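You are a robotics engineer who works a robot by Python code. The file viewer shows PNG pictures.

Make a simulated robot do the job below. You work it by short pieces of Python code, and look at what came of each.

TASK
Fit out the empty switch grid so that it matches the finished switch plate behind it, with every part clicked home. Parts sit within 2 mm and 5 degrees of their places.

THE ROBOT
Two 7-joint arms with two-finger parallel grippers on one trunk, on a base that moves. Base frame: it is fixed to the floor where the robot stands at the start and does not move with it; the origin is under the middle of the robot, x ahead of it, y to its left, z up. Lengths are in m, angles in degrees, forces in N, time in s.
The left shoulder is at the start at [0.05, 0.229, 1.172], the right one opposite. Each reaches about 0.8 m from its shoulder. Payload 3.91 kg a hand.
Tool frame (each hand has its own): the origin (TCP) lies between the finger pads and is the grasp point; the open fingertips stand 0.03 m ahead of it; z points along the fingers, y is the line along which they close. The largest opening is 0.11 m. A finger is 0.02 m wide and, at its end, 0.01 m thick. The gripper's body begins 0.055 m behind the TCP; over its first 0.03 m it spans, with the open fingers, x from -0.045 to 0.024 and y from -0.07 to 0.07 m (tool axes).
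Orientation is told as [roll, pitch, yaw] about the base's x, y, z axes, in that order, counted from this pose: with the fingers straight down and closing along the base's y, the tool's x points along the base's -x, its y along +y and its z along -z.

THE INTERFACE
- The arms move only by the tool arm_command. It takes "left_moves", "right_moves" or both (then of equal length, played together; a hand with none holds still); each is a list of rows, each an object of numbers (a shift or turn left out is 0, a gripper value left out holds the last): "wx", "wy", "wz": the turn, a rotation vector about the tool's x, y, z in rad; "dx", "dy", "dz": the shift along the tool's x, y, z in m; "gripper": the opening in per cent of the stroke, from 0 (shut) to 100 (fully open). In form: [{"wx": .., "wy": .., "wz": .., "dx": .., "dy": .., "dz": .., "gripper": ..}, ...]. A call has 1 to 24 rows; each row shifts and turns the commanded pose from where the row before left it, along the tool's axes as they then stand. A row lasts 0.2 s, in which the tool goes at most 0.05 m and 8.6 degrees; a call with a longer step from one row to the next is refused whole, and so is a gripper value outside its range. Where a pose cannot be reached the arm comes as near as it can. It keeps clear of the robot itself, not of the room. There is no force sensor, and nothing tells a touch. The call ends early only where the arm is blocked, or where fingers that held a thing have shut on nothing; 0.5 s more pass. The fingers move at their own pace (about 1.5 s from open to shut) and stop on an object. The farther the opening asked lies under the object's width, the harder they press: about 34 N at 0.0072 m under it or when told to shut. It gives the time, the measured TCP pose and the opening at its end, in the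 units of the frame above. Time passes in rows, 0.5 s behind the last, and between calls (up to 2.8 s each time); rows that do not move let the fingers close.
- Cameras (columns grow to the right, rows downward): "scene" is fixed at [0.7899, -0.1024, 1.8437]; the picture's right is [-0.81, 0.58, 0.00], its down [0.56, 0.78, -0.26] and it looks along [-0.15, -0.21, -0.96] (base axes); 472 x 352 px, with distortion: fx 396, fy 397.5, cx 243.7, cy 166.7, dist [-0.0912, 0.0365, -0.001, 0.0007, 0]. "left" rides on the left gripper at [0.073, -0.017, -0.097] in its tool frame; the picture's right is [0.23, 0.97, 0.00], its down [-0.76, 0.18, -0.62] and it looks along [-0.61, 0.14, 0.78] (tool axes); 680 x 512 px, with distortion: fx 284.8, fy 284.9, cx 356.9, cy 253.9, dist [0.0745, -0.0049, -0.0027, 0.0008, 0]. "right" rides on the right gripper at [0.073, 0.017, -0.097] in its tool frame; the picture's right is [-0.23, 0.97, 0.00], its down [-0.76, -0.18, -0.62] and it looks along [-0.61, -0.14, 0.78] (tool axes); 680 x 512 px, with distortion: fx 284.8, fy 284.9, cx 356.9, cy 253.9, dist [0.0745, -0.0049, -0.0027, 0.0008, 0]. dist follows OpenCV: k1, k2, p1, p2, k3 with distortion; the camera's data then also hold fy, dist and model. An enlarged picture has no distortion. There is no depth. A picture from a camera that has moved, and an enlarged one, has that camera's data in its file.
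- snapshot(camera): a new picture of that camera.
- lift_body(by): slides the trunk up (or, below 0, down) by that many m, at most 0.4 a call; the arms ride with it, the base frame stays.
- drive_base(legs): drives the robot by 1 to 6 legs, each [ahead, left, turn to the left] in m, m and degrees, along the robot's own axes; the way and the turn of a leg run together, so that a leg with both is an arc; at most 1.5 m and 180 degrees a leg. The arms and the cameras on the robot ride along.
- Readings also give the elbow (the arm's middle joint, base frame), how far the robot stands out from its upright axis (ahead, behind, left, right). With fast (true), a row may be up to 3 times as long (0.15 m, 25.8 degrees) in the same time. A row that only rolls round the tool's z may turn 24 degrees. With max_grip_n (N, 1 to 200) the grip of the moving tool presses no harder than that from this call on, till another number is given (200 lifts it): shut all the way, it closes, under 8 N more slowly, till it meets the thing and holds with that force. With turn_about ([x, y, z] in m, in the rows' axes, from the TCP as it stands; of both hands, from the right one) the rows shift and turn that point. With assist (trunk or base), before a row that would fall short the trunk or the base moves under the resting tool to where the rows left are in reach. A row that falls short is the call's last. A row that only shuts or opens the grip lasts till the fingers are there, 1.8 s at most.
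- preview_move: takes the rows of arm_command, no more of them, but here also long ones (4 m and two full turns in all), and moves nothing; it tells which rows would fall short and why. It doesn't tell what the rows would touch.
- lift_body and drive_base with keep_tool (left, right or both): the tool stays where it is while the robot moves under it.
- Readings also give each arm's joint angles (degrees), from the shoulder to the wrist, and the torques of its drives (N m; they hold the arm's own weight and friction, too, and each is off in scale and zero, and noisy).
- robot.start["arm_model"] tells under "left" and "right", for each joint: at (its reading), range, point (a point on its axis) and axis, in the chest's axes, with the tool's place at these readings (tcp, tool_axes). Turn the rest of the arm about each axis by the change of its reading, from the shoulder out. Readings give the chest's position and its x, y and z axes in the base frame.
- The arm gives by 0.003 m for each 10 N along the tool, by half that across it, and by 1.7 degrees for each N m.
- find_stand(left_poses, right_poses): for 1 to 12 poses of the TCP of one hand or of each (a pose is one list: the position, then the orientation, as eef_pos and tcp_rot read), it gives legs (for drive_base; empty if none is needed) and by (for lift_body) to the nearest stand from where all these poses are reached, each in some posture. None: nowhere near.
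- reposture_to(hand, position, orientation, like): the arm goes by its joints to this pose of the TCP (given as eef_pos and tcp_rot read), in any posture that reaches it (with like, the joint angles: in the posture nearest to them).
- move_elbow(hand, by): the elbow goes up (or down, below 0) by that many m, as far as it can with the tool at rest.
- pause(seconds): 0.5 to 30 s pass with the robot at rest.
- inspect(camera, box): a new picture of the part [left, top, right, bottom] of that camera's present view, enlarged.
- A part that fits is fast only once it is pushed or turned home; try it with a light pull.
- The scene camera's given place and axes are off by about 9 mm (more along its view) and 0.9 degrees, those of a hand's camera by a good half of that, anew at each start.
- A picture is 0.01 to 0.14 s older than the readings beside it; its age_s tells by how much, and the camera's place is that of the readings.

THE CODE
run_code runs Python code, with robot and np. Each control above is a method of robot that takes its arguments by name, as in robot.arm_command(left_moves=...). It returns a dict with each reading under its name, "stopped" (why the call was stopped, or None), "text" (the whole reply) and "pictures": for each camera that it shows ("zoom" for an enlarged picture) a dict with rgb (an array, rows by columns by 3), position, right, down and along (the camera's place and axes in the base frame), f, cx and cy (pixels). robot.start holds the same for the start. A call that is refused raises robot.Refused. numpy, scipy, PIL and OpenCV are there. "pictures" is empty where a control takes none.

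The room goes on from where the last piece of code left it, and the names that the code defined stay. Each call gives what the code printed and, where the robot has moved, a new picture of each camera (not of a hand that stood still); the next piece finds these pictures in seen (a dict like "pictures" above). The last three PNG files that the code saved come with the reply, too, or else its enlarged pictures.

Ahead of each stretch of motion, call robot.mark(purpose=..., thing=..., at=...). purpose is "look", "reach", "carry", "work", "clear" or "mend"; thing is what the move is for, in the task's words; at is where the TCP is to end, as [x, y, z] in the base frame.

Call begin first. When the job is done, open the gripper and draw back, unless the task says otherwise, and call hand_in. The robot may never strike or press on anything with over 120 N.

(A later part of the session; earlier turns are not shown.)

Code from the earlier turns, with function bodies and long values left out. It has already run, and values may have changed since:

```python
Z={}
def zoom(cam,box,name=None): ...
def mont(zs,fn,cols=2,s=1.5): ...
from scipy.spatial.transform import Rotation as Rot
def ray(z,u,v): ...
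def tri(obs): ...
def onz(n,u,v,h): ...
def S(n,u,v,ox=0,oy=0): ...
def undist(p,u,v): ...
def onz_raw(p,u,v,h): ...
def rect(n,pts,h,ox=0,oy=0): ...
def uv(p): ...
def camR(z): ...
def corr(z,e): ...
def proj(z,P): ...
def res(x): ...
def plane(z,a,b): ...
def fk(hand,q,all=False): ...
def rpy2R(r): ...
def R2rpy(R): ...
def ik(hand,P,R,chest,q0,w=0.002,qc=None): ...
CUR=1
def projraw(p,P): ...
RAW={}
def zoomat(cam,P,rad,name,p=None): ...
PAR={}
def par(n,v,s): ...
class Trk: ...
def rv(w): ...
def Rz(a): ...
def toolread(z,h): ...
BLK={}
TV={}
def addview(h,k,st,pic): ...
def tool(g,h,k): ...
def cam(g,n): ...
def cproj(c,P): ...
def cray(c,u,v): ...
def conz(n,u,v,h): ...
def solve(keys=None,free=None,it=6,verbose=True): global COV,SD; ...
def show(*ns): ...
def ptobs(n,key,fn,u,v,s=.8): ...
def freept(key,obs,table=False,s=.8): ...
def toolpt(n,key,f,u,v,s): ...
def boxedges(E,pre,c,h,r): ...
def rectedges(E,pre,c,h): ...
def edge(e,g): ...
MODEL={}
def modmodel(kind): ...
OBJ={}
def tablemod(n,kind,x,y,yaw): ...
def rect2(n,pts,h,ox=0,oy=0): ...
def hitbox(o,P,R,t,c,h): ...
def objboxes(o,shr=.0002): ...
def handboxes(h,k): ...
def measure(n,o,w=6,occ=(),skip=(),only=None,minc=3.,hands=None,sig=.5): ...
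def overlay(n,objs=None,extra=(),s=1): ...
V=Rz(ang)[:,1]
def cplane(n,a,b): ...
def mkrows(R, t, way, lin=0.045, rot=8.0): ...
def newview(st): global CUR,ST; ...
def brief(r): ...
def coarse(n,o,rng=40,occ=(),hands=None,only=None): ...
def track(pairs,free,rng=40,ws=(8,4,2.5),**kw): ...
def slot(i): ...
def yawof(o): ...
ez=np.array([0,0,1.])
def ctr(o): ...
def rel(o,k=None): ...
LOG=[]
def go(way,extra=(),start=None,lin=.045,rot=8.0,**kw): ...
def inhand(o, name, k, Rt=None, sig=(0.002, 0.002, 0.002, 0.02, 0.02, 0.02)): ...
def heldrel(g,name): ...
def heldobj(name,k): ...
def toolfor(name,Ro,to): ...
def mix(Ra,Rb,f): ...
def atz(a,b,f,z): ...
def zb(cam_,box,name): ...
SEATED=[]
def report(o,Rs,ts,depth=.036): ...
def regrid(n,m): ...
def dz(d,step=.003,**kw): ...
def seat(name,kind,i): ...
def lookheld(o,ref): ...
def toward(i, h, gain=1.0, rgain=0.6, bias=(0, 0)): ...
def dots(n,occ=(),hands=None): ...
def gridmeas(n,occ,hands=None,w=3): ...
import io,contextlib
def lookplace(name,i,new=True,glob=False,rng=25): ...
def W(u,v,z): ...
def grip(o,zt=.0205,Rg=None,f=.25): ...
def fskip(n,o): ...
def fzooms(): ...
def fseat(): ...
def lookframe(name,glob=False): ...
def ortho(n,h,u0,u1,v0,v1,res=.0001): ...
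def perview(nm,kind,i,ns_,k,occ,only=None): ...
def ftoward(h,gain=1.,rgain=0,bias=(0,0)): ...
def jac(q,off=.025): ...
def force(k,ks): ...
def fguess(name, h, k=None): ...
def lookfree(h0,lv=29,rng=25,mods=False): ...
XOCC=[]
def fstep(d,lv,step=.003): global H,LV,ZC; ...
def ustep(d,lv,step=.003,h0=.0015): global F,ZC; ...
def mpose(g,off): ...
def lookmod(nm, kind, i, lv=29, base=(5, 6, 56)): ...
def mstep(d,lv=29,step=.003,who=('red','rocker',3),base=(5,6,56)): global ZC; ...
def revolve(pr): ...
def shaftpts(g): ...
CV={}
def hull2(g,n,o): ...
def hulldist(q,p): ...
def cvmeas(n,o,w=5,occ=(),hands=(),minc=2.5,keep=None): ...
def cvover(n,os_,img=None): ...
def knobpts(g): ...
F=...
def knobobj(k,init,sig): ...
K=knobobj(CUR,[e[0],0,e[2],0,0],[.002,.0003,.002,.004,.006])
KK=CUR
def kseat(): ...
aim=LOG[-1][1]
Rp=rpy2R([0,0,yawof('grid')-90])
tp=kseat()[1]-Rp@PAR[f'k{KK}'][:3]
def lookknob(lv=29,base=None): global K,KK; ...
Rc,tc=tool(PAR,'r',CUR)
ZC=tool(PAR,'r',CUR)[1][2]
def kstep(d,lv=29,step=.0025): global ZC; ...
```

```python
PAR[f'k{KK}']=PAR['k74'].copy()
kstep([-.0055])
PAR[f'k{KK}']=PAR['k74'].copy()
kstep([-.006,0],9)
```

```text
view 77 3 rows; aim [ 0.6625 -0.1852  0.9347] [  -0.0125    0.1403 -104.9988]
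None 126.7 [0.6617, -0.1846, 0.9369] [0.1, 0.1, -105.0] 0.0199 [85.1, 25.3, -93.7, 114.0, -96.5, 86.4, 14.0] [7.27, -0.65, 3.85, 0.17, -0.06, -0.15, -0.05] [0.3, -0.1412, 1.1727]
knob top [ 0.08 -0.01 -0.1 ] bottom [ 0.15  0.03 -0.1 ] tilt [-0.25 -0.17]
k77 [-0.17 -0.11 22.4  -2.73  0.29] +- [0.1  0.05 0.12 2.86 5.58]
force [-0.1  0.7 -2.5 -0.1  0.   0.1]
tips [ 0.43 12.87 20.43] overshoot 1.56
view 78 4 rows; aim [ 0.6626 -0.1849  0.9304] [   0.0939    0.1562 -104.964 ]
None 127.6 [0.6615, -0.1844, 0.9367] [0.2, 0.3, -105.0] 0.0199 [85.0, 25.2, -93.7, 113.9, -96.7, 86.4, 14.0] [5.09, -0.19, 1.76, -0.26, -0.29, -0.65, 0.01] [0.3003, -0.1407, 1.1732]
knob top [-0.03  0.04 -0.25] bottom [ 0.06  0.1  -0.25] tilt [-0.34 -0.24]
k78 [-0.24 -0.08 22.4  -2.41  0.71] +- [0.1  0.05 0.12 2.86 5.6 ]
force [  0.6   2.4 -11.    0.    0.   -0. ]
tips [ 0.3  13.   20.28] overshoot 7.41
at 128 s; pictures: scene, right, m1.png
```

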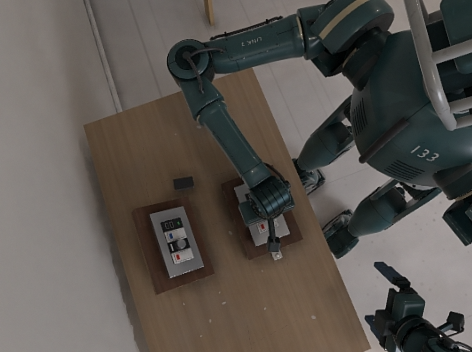

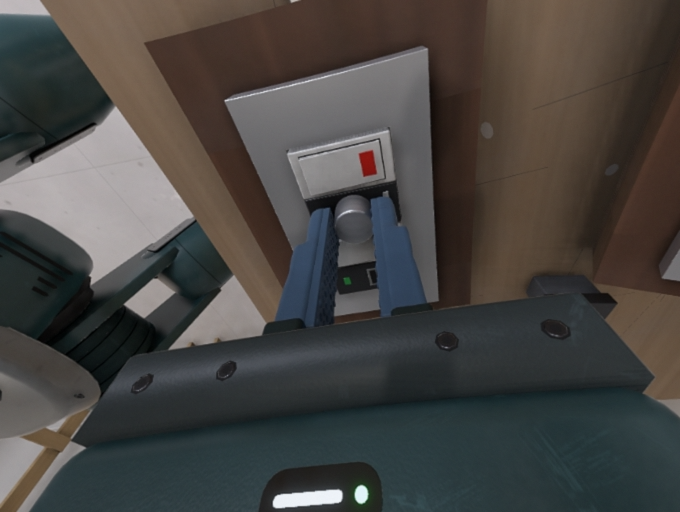

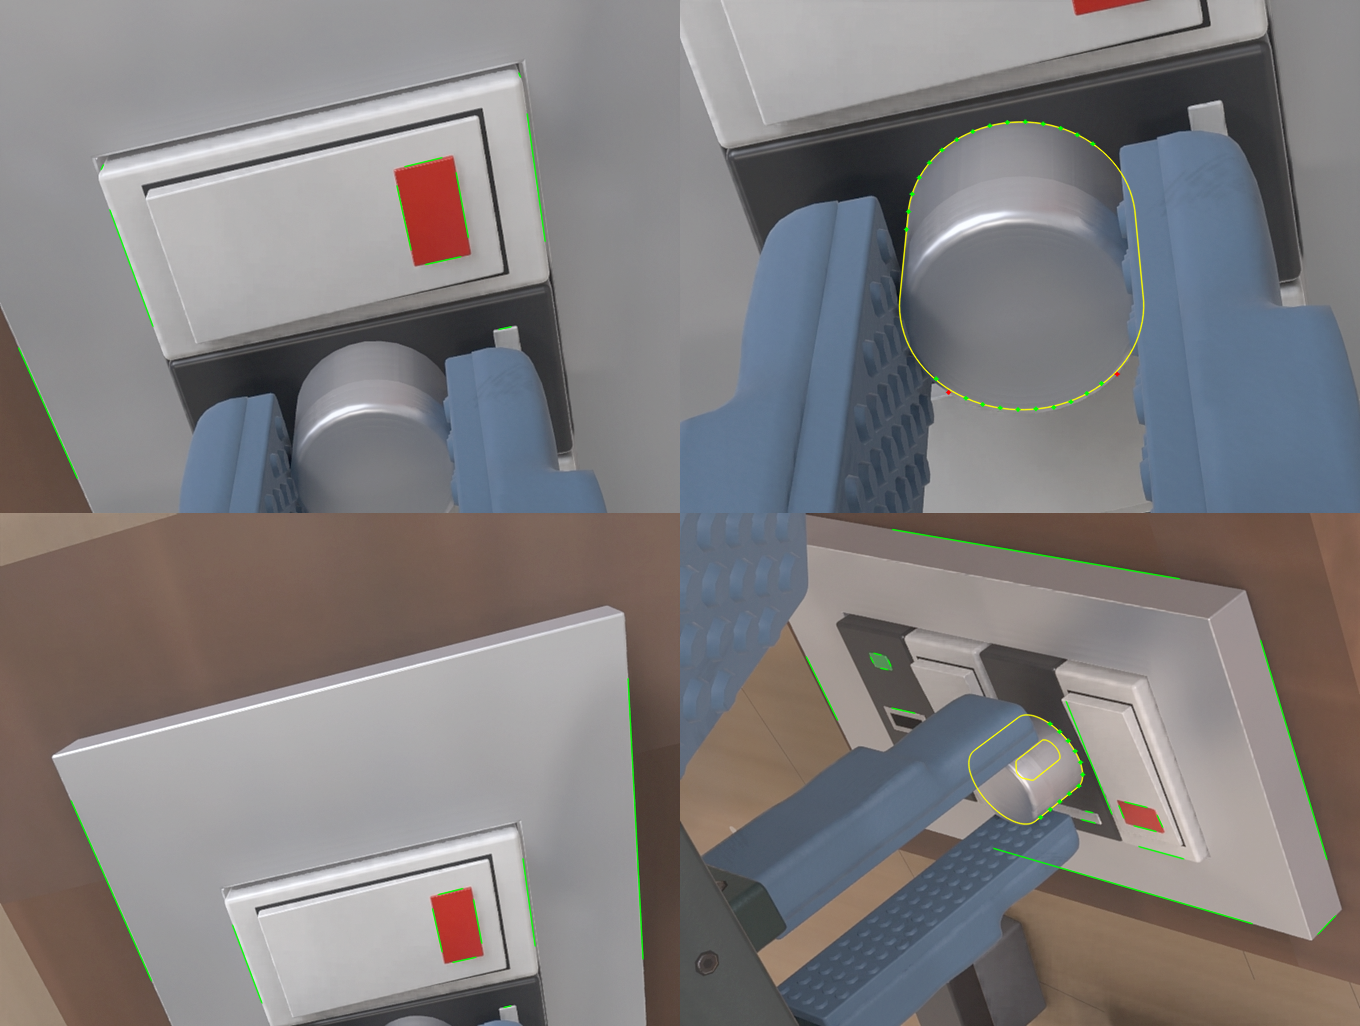

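```python
import inspect as _i
print(CUR, ZC)
print(tool(PAR,'r',CUR))
```

```text
78 0.9288860145540874
(array([[ 0.2576,  0.9662,  0.0043],
       [ 0.9662, -0.2576,  0.0025],
       [ 0.0035,  0.0036, -1.    ]]), array([ 0.6625, -0.1848,  0.9363]))
at 128 s; pictures: none, as the robot has not moved
```

```python
Rc,tc=tool(PAR,'r',CUR)
robot.mark(purpose='work',thing='dimmer knob',at=[float(x) for x in tc+ez*.0005])
kstep([.0077],step=.003)
```

```text
view 79 3 rows; aim [ 0.6625 -0.1848  0.944 ] [   0.2037    0.2019 -104.927 ]
None 128.4 [0.6616, -0.1845, 0.9367] [0.1, 0.3, -105.0] 0.0199 [85.1, 25.3, -93.7, 114.1, -96.5, 86.5, 14.1] [8.43, 0.33, 4.81, 0.71, -0.01, -0.08, 0.11] [0.3, -0.1398, 1.1723]
knob top [-0.01  0.02 -0.27] bottom [ 0.05  0.07 -0.27] tilt [-0.23 -0.21]
k79 [-0.26 -0.08 22.43 -2.22  0.48] +- [0.1  0.05 0.12 2.86 5.6 ]
force [-0.6 -0.6  1.5  0.  -0.1 -0.1]
tips [ 0.31 13.   20.3 ] overshoot -0.28
at 128 s; pictures: scene, m1.png
```

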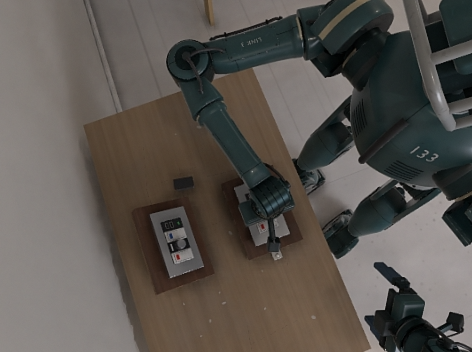

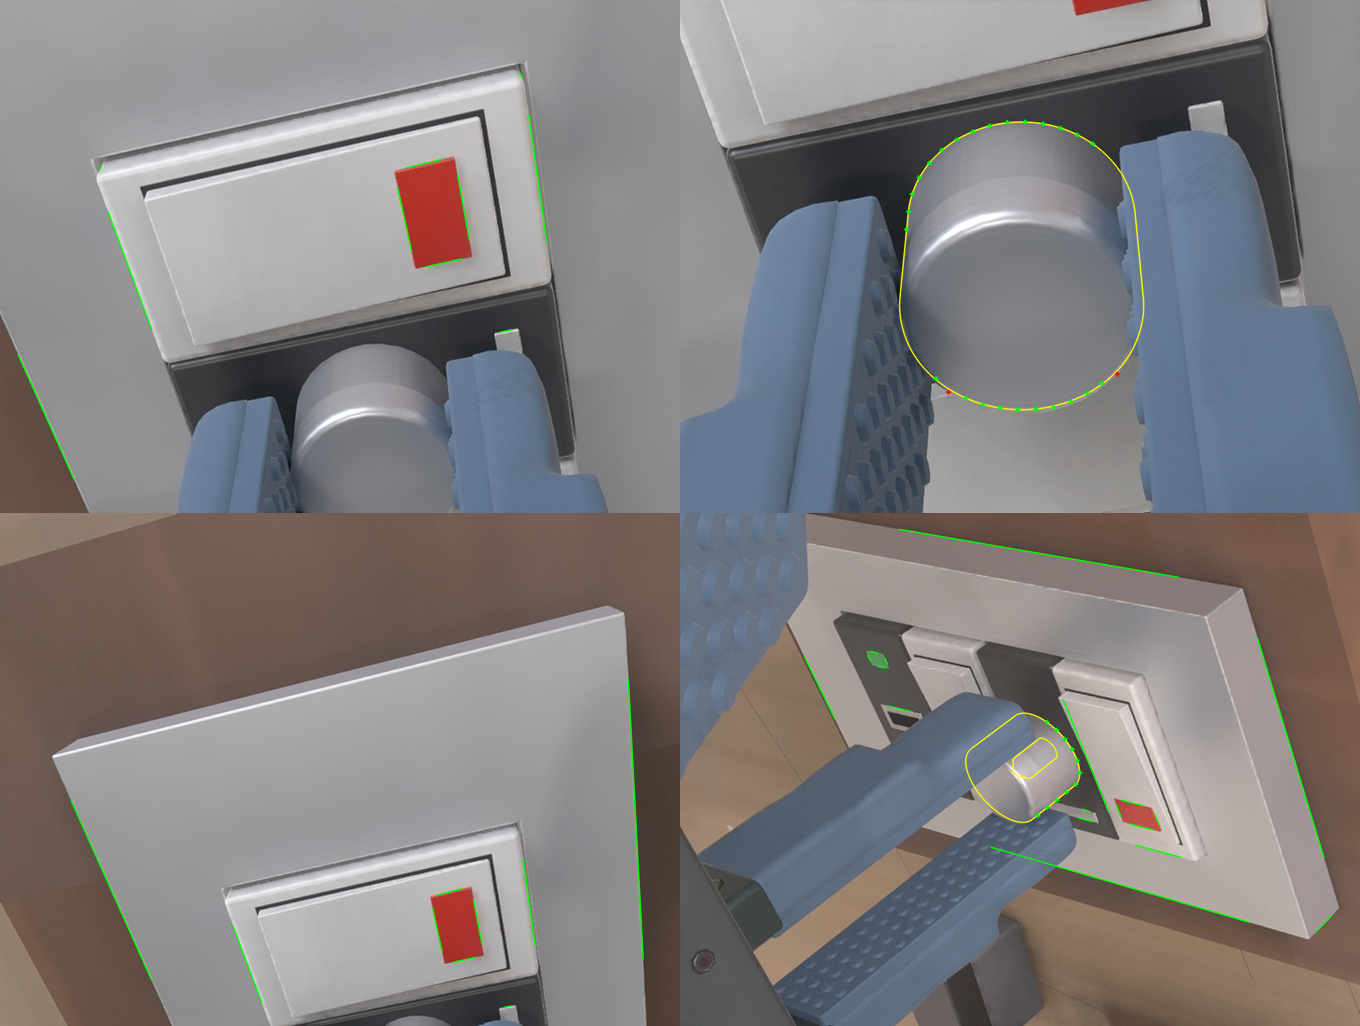

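```python
kstep([.0008],step=.003)
```

```text
view 80 1 rows; aim [ 0.6625 -0.1848  0.9371] [   0.1003    0.1811 -104.9268]
None 128.8 [0.6616, -0.1845, 0.9367] [0.1, 0.3, -105.0] 0.0199 [85.1, 25.3, -93.7, 114.1, -96.6, 86.4, 14.1] [8.86, 0.57, 5.22, 0.81, 0.07, 0.08, 0.11] [0.3, -0.1398, 1.1724]
knob top [ 0.01 -0.01 -0.27] bottom [ 0.06  0.05 -0.27] tilt [-0.19 -0.22]
k80 [-0.25 -0.08 22.42 -2.09  0.53] +- [0.1  0.04 0.12 2.86 5.61]
force [-0.7 -1.5  3.4  0.1 -0.  -0.1]
tips [ 0.33 12.96 20.29] overshoot -1.09
at 129 s; pictures: scene, m1.png
```

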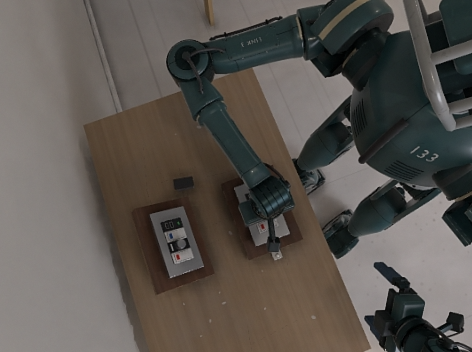

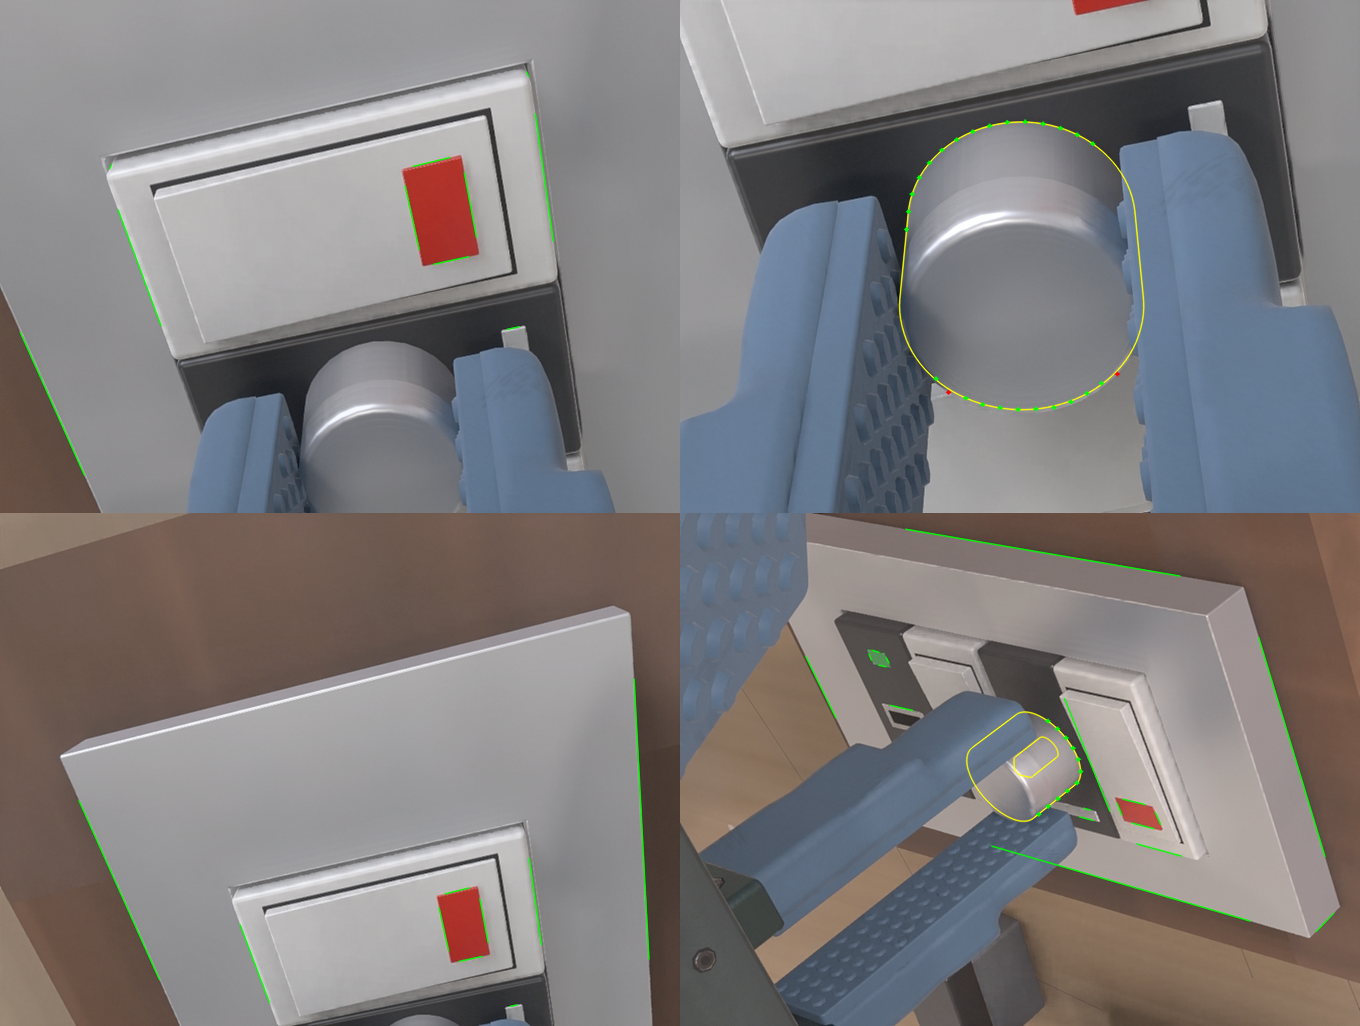

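```python
Rc,tc=tool(PAR,'r',CUR);t1=tc+ez*.03
robot.mark(purpose='clear',thing='dimmer knob',at=[float(x) for x in t1])
rows=mkrows(Rc,tc+ez*.0013,[(Rc,tc,None)])+[{'gripper':50}]+mkrows(Rc,tc,[(Rc,t1,75,.015)])
print(rows,robot.preview_move(right_moves=rows)['text'])
r=robot.arm_command(right_moves=rows);newview(r);brief(r)
print(XOCC,SEATED,list(CV.keys())[-8:])
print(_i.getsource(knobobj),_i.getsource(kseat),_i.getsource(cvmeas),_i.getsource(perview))
```

```text
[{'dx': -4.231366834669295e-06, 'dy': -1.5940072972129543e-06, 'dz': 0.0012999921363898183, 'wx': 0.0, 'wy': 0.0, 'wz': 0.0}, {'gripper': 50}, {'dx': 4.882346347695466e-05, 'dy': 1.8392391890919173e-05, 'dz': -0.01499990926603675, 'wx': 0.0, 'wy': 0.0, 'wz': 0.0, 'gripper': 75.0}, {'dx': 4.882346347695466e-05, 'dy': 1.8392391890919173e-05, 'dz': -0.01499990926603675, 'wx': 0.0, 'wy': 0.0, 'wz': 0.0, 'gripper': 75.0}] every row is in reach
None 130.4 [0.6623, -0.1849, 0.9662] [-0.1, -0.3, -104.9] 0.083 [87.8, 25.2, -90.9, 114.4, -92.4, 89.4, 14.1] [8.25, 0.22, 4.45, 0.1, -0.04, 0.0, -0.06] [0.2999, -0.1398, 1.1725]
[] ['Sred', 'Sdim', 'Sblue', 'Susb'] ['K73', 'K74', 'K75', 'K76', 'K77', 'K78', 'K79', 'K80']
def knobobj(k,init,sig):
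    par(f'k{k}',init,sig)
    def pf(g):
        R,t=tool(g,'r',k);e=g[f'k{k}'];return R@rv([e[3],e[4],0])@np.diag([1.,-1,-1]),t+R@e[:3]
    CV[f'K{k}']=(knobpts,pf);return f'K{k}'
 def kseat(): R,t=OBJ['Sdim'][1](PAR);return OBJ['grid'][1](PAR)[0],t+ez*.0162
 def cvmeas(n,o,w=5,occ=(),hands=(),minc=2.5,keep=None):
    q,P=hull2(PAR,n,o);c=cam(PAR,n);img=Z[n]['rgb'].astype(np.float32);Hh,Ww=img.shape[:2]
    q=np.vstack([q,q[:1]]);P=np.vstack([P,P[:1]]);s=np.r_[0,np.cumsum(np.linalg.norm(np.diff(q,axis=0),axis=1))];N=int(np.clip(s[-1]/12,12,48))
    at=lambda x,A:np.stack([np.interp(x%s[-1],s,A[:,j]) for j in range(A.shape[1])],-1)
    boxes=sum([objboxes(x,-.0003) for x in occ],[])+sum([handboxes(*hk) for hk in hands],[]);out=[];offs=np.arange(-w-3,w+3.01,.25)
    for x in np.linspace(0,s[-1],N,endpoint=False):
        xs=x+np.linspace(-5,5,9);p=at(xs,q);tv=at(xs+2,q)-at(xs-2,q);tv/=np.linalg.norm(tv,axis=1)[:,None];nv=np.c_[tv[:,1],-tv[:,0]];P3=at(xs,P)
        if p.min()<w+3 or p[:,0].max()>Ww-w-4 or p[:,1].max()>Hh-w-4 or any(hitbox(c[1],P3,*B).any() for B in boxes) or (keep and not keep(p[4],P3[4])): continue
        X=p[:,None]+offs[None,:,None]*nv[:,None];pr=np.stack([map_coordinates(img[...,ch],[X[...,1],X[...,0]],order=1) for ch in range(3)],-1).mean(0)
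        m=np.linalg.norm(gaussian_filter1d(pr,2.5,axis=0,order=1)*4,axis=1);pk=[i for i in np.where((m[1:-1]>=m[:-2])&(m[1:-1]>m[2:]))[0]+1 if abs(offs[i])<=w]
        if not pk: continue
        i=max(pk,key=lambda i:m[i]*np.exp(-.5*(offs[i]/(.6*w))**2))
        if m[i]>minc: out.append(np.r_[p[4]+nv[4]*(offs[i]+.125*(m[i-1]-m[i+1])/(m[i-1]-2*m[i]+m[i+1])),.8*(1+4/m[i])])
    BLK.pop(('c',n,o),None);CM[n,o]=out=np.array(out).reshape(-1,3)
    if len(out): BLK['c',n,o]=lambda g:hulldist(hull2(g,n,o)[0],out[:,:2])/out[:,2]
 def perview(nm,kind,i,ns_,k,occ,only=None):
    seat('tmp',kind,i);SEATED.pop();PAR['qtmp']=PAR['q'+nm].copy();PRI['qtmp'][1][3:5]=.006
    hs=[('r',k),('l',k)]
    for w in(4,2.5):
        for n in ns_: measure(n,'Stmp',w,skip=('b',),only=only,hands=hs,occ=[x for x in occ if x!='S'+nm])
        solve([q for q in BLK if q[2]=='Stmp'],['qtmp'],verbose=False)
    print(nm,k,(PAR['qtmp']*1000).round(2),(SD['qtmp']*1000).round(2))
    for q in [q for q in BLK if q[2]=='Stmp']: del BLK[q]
at 130 s; pictures: scene, right
```

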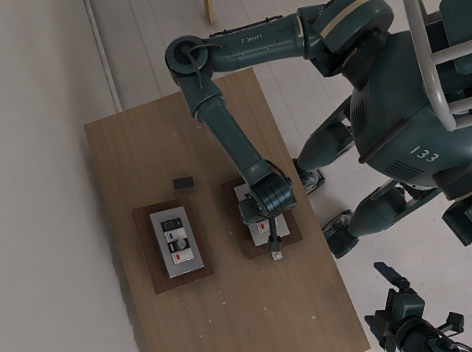

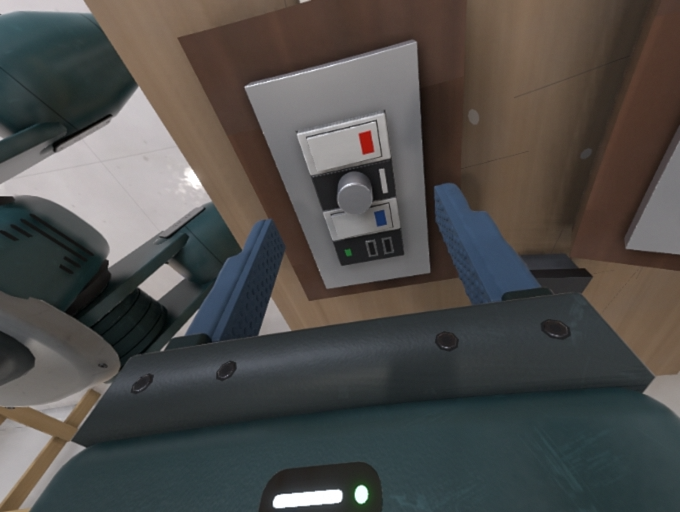

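```python
par('qkn',[0,0,-.0002,0,0],[.001,.001,.003,.01,.01])
def kpf(g):
    R,t=kseat0;e=g['qkn'];return R@rv([e[3],e[4],0]),t+R@e[:3]
kseat0=kseat()
CV['KN']=(knobpts,kpf);OBJ['KB']=('kb',kpf);XOCC=['KB']
Fend=lookfree(.0005,mods=True)
k=CUR;hs=[('r',k),('l',k)]
a=zb('right',[297,150,411,235],'knob');d2=zb('left',[205,196,319,281],'knob')
for w in(6,4,2.5):
    for n in(a,d2): cvmeas(n,'KN',w,hands=hs,occ=SEATED)
    solve([q for q in BLK if q[2]=='KN'],['qkn'],verbose=False)
show('qkn')
mont([cvover(a,['KN']),cvover(d2,['KN'])],'m2.png',s=1)
```

```text
top [ 0.04 -0.07  0.4 ] bottom [ 0.05 -0.08  0.4 ] rot [-0.02 -0.04 -0.35]
tool rel. grid [ 0.03 12.84 49.91] [  -0.06   -0.25 -104.93]
red 81 [ 0.33 -0.07  0.15 -0.92  5.2   0.23] [0.02 0.06 0.08 4.82 3.47 2.92]
dim 81 [ 0.17  0.07  0.11  0.63  5.51 -2.45] [0.02 0.07 0.1  4.83 3.56 2.34]
blue 81 [ 0.12  0.13  0.38 -1.63 -3.62  5.91] [0.03 0.16 0.2  4.6  4.6  3.44]
usb 81 [-0.07  0.11 -0.04 -0.96  3.17  1.05] [0.03 0.08 0.08 3.68 3.44 3.1 ]
qkn [-0.02 -0.04 -0.04  7.6  -5.18] +- [0.03 0.09 0.09 6.54 3.61]
at 130 s; pictures: m1.png, m2.png
```

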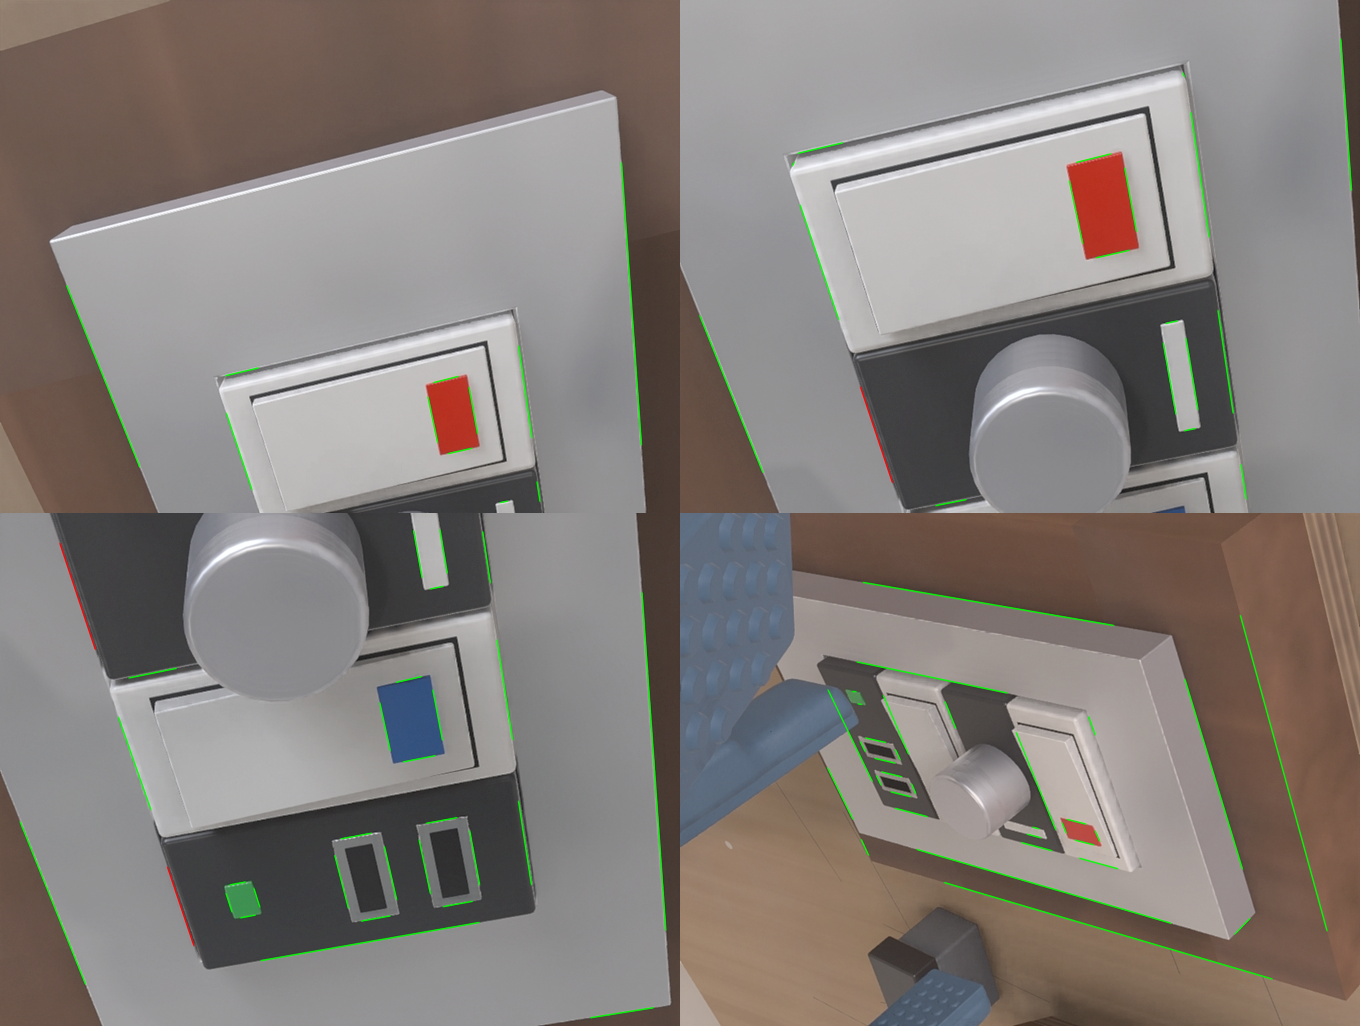

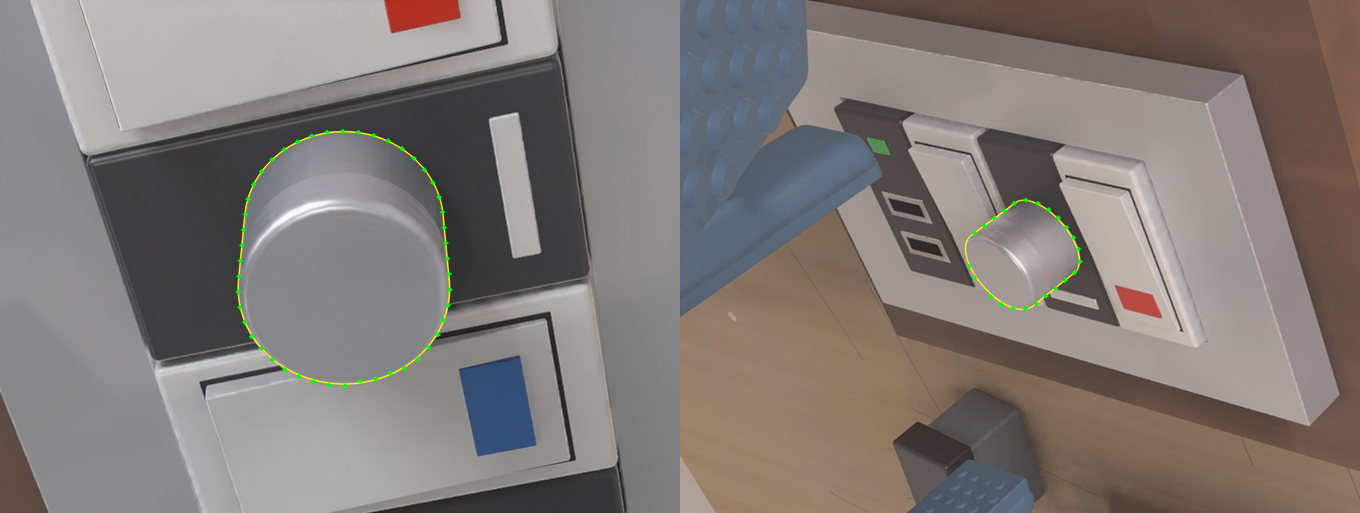

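```python
Rc,tc=tool(PAR,'r',CUR);t1=tc+ez*.04-V*.015;t2=tc+ez*.10-V*.20
robot.mark(purpose='clear',thing='switch plate',at=[float(x) for x in t2])
r=go([(Rc,t1,100),(Rc,t2,100)])
n=zb('scene',[125,160,315,302],'both')
from PIL import Image
Image.fromarray(Z[n]['rgb']).resize((1180,880),Image.LANCZOS).save('m1.png')
```

```text
view 82 6 rows; aim [ 0.6112 -0.378   1.0659] [  -0.0638   -0.2476 -104.9274]
None 132.1 [0.6112, -0.3788, 1.0634] [0.1, 0.1, -104.8] 0.1094 [97.2, 66.8, -78.7, 134.4, -75.3, 100.6, -5.9] [5.44, -1.2, 3.54, -1.09, 0.0, 0.05, 0.07] [0.2995, -0.1396, 1.1715]
at 132 s; pictures: scene, right, m1.png
```

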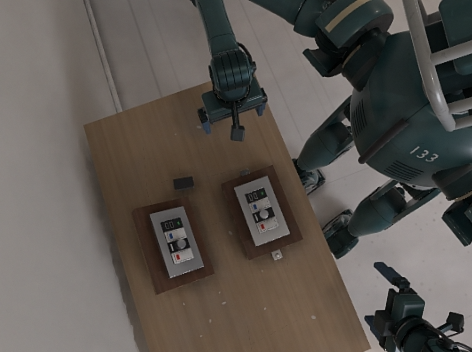

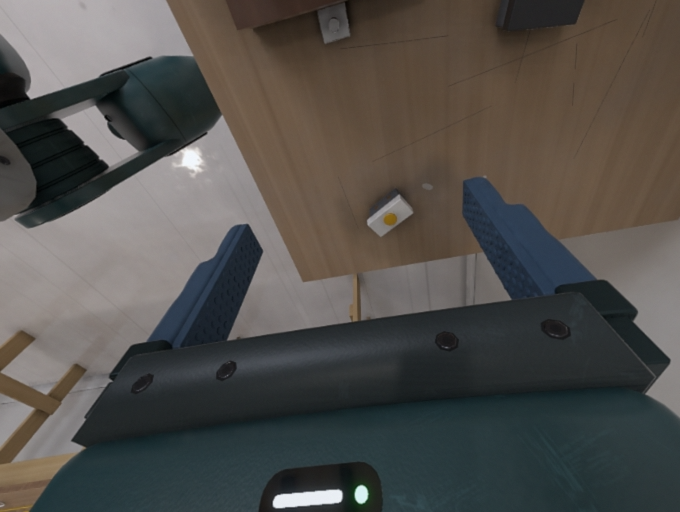

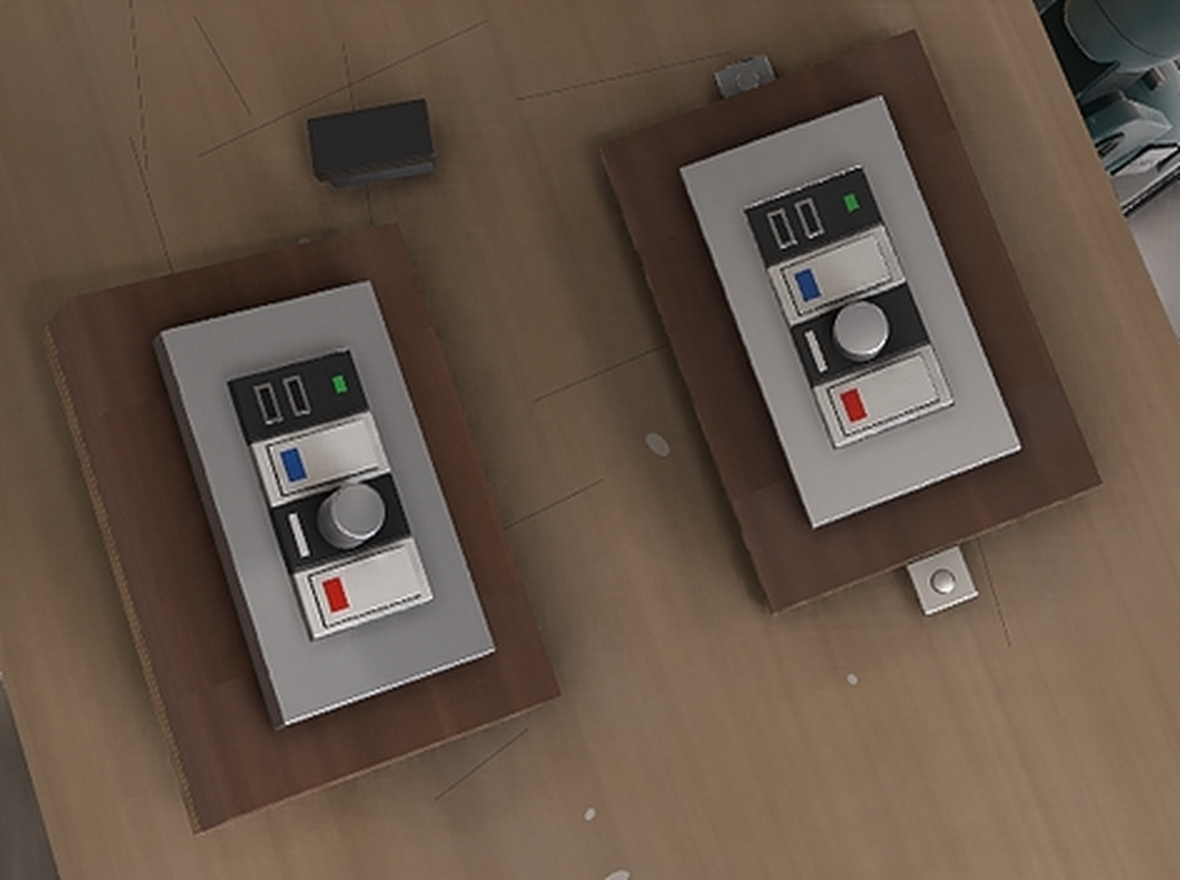

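```python
import cv2
d3=zb('left',[205,196,319,281],'knob')
A=cv2.cvtColor(Z[d2]['rgb'],cv2.COLOR_RGB2GRAY).astype(np.float32);B=cv2.cvtColor(Z[d3]['rgb'],cv2.COLOR_RGB2GRAY).astype(np.float32)
for nm,(x0,y0,x1,y1) in dict(frame=(500,55,600,130),frame2=(600,370,675,440),red=(420,270,500,335),knob=(275,195,410,320),dim=(365,280,425,320),blue=(215,120,310,180),usb=(195,185,280,275),blank_on_table=(205,410,290,465)).items():
    T=cv2.GaussianBlur(A,(0,0),1)[y0:y1,x0:x1];M=np.array([[1,0,x0],[0,1,y0]],np.float32)
    cc,M=cv2.findTransformECC(T,cv2.GaussianBlur(B,(0,0),1),M,cv2.MOTION_TRANSLATION,(3,200,1e-6));print(nm,round(cc,3),(M[:,2]-[x0,y0]).round(2))
Image.fromarray(np.hstack([Z[d2]['rgb'],Z[d3]['rgb']])).save('m1.png')
```

```text
frame 0.998 [ 0.83 -0.13]
frame2 1.0 [ 0.65 -0.28]
red 0.998 [ 0.68 -0.32]
knob 0.986 [ 0.74 -0.24]
dim 0.997 [ 0.88 -0.3 ]
blue 0.99 [ 0.68 -0.13]
usb 0.991 [ 0.54 -0.47]
blank_on_table 0.996 [ 0.46 -0.46]
at 132 s; pictures: m1.png
```

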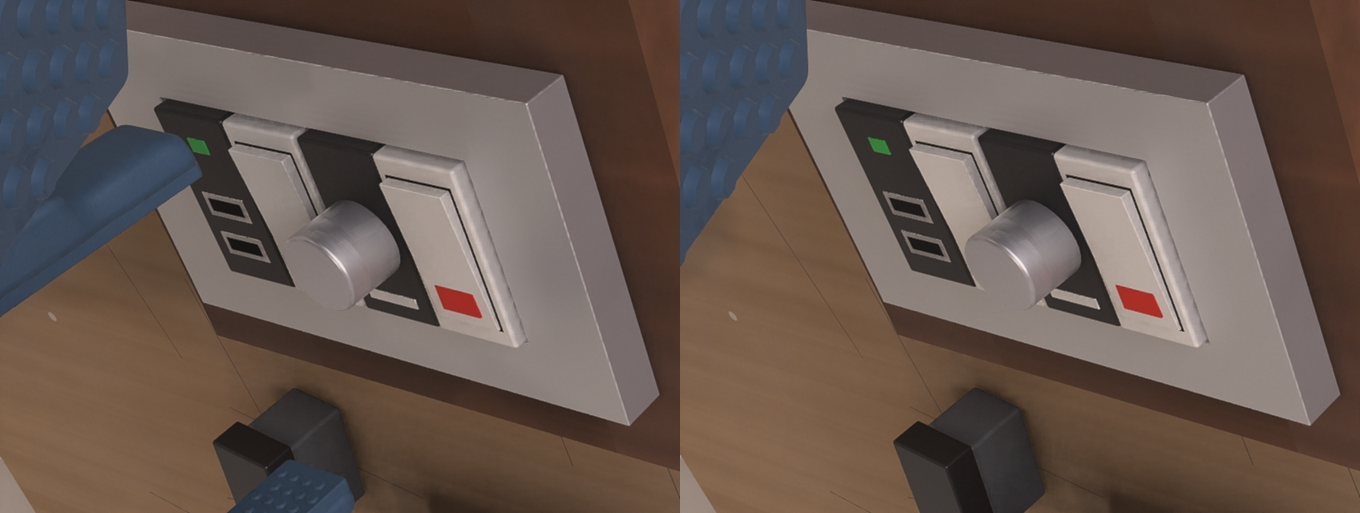

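Request:
hand_in()

```text
Handed in.
```

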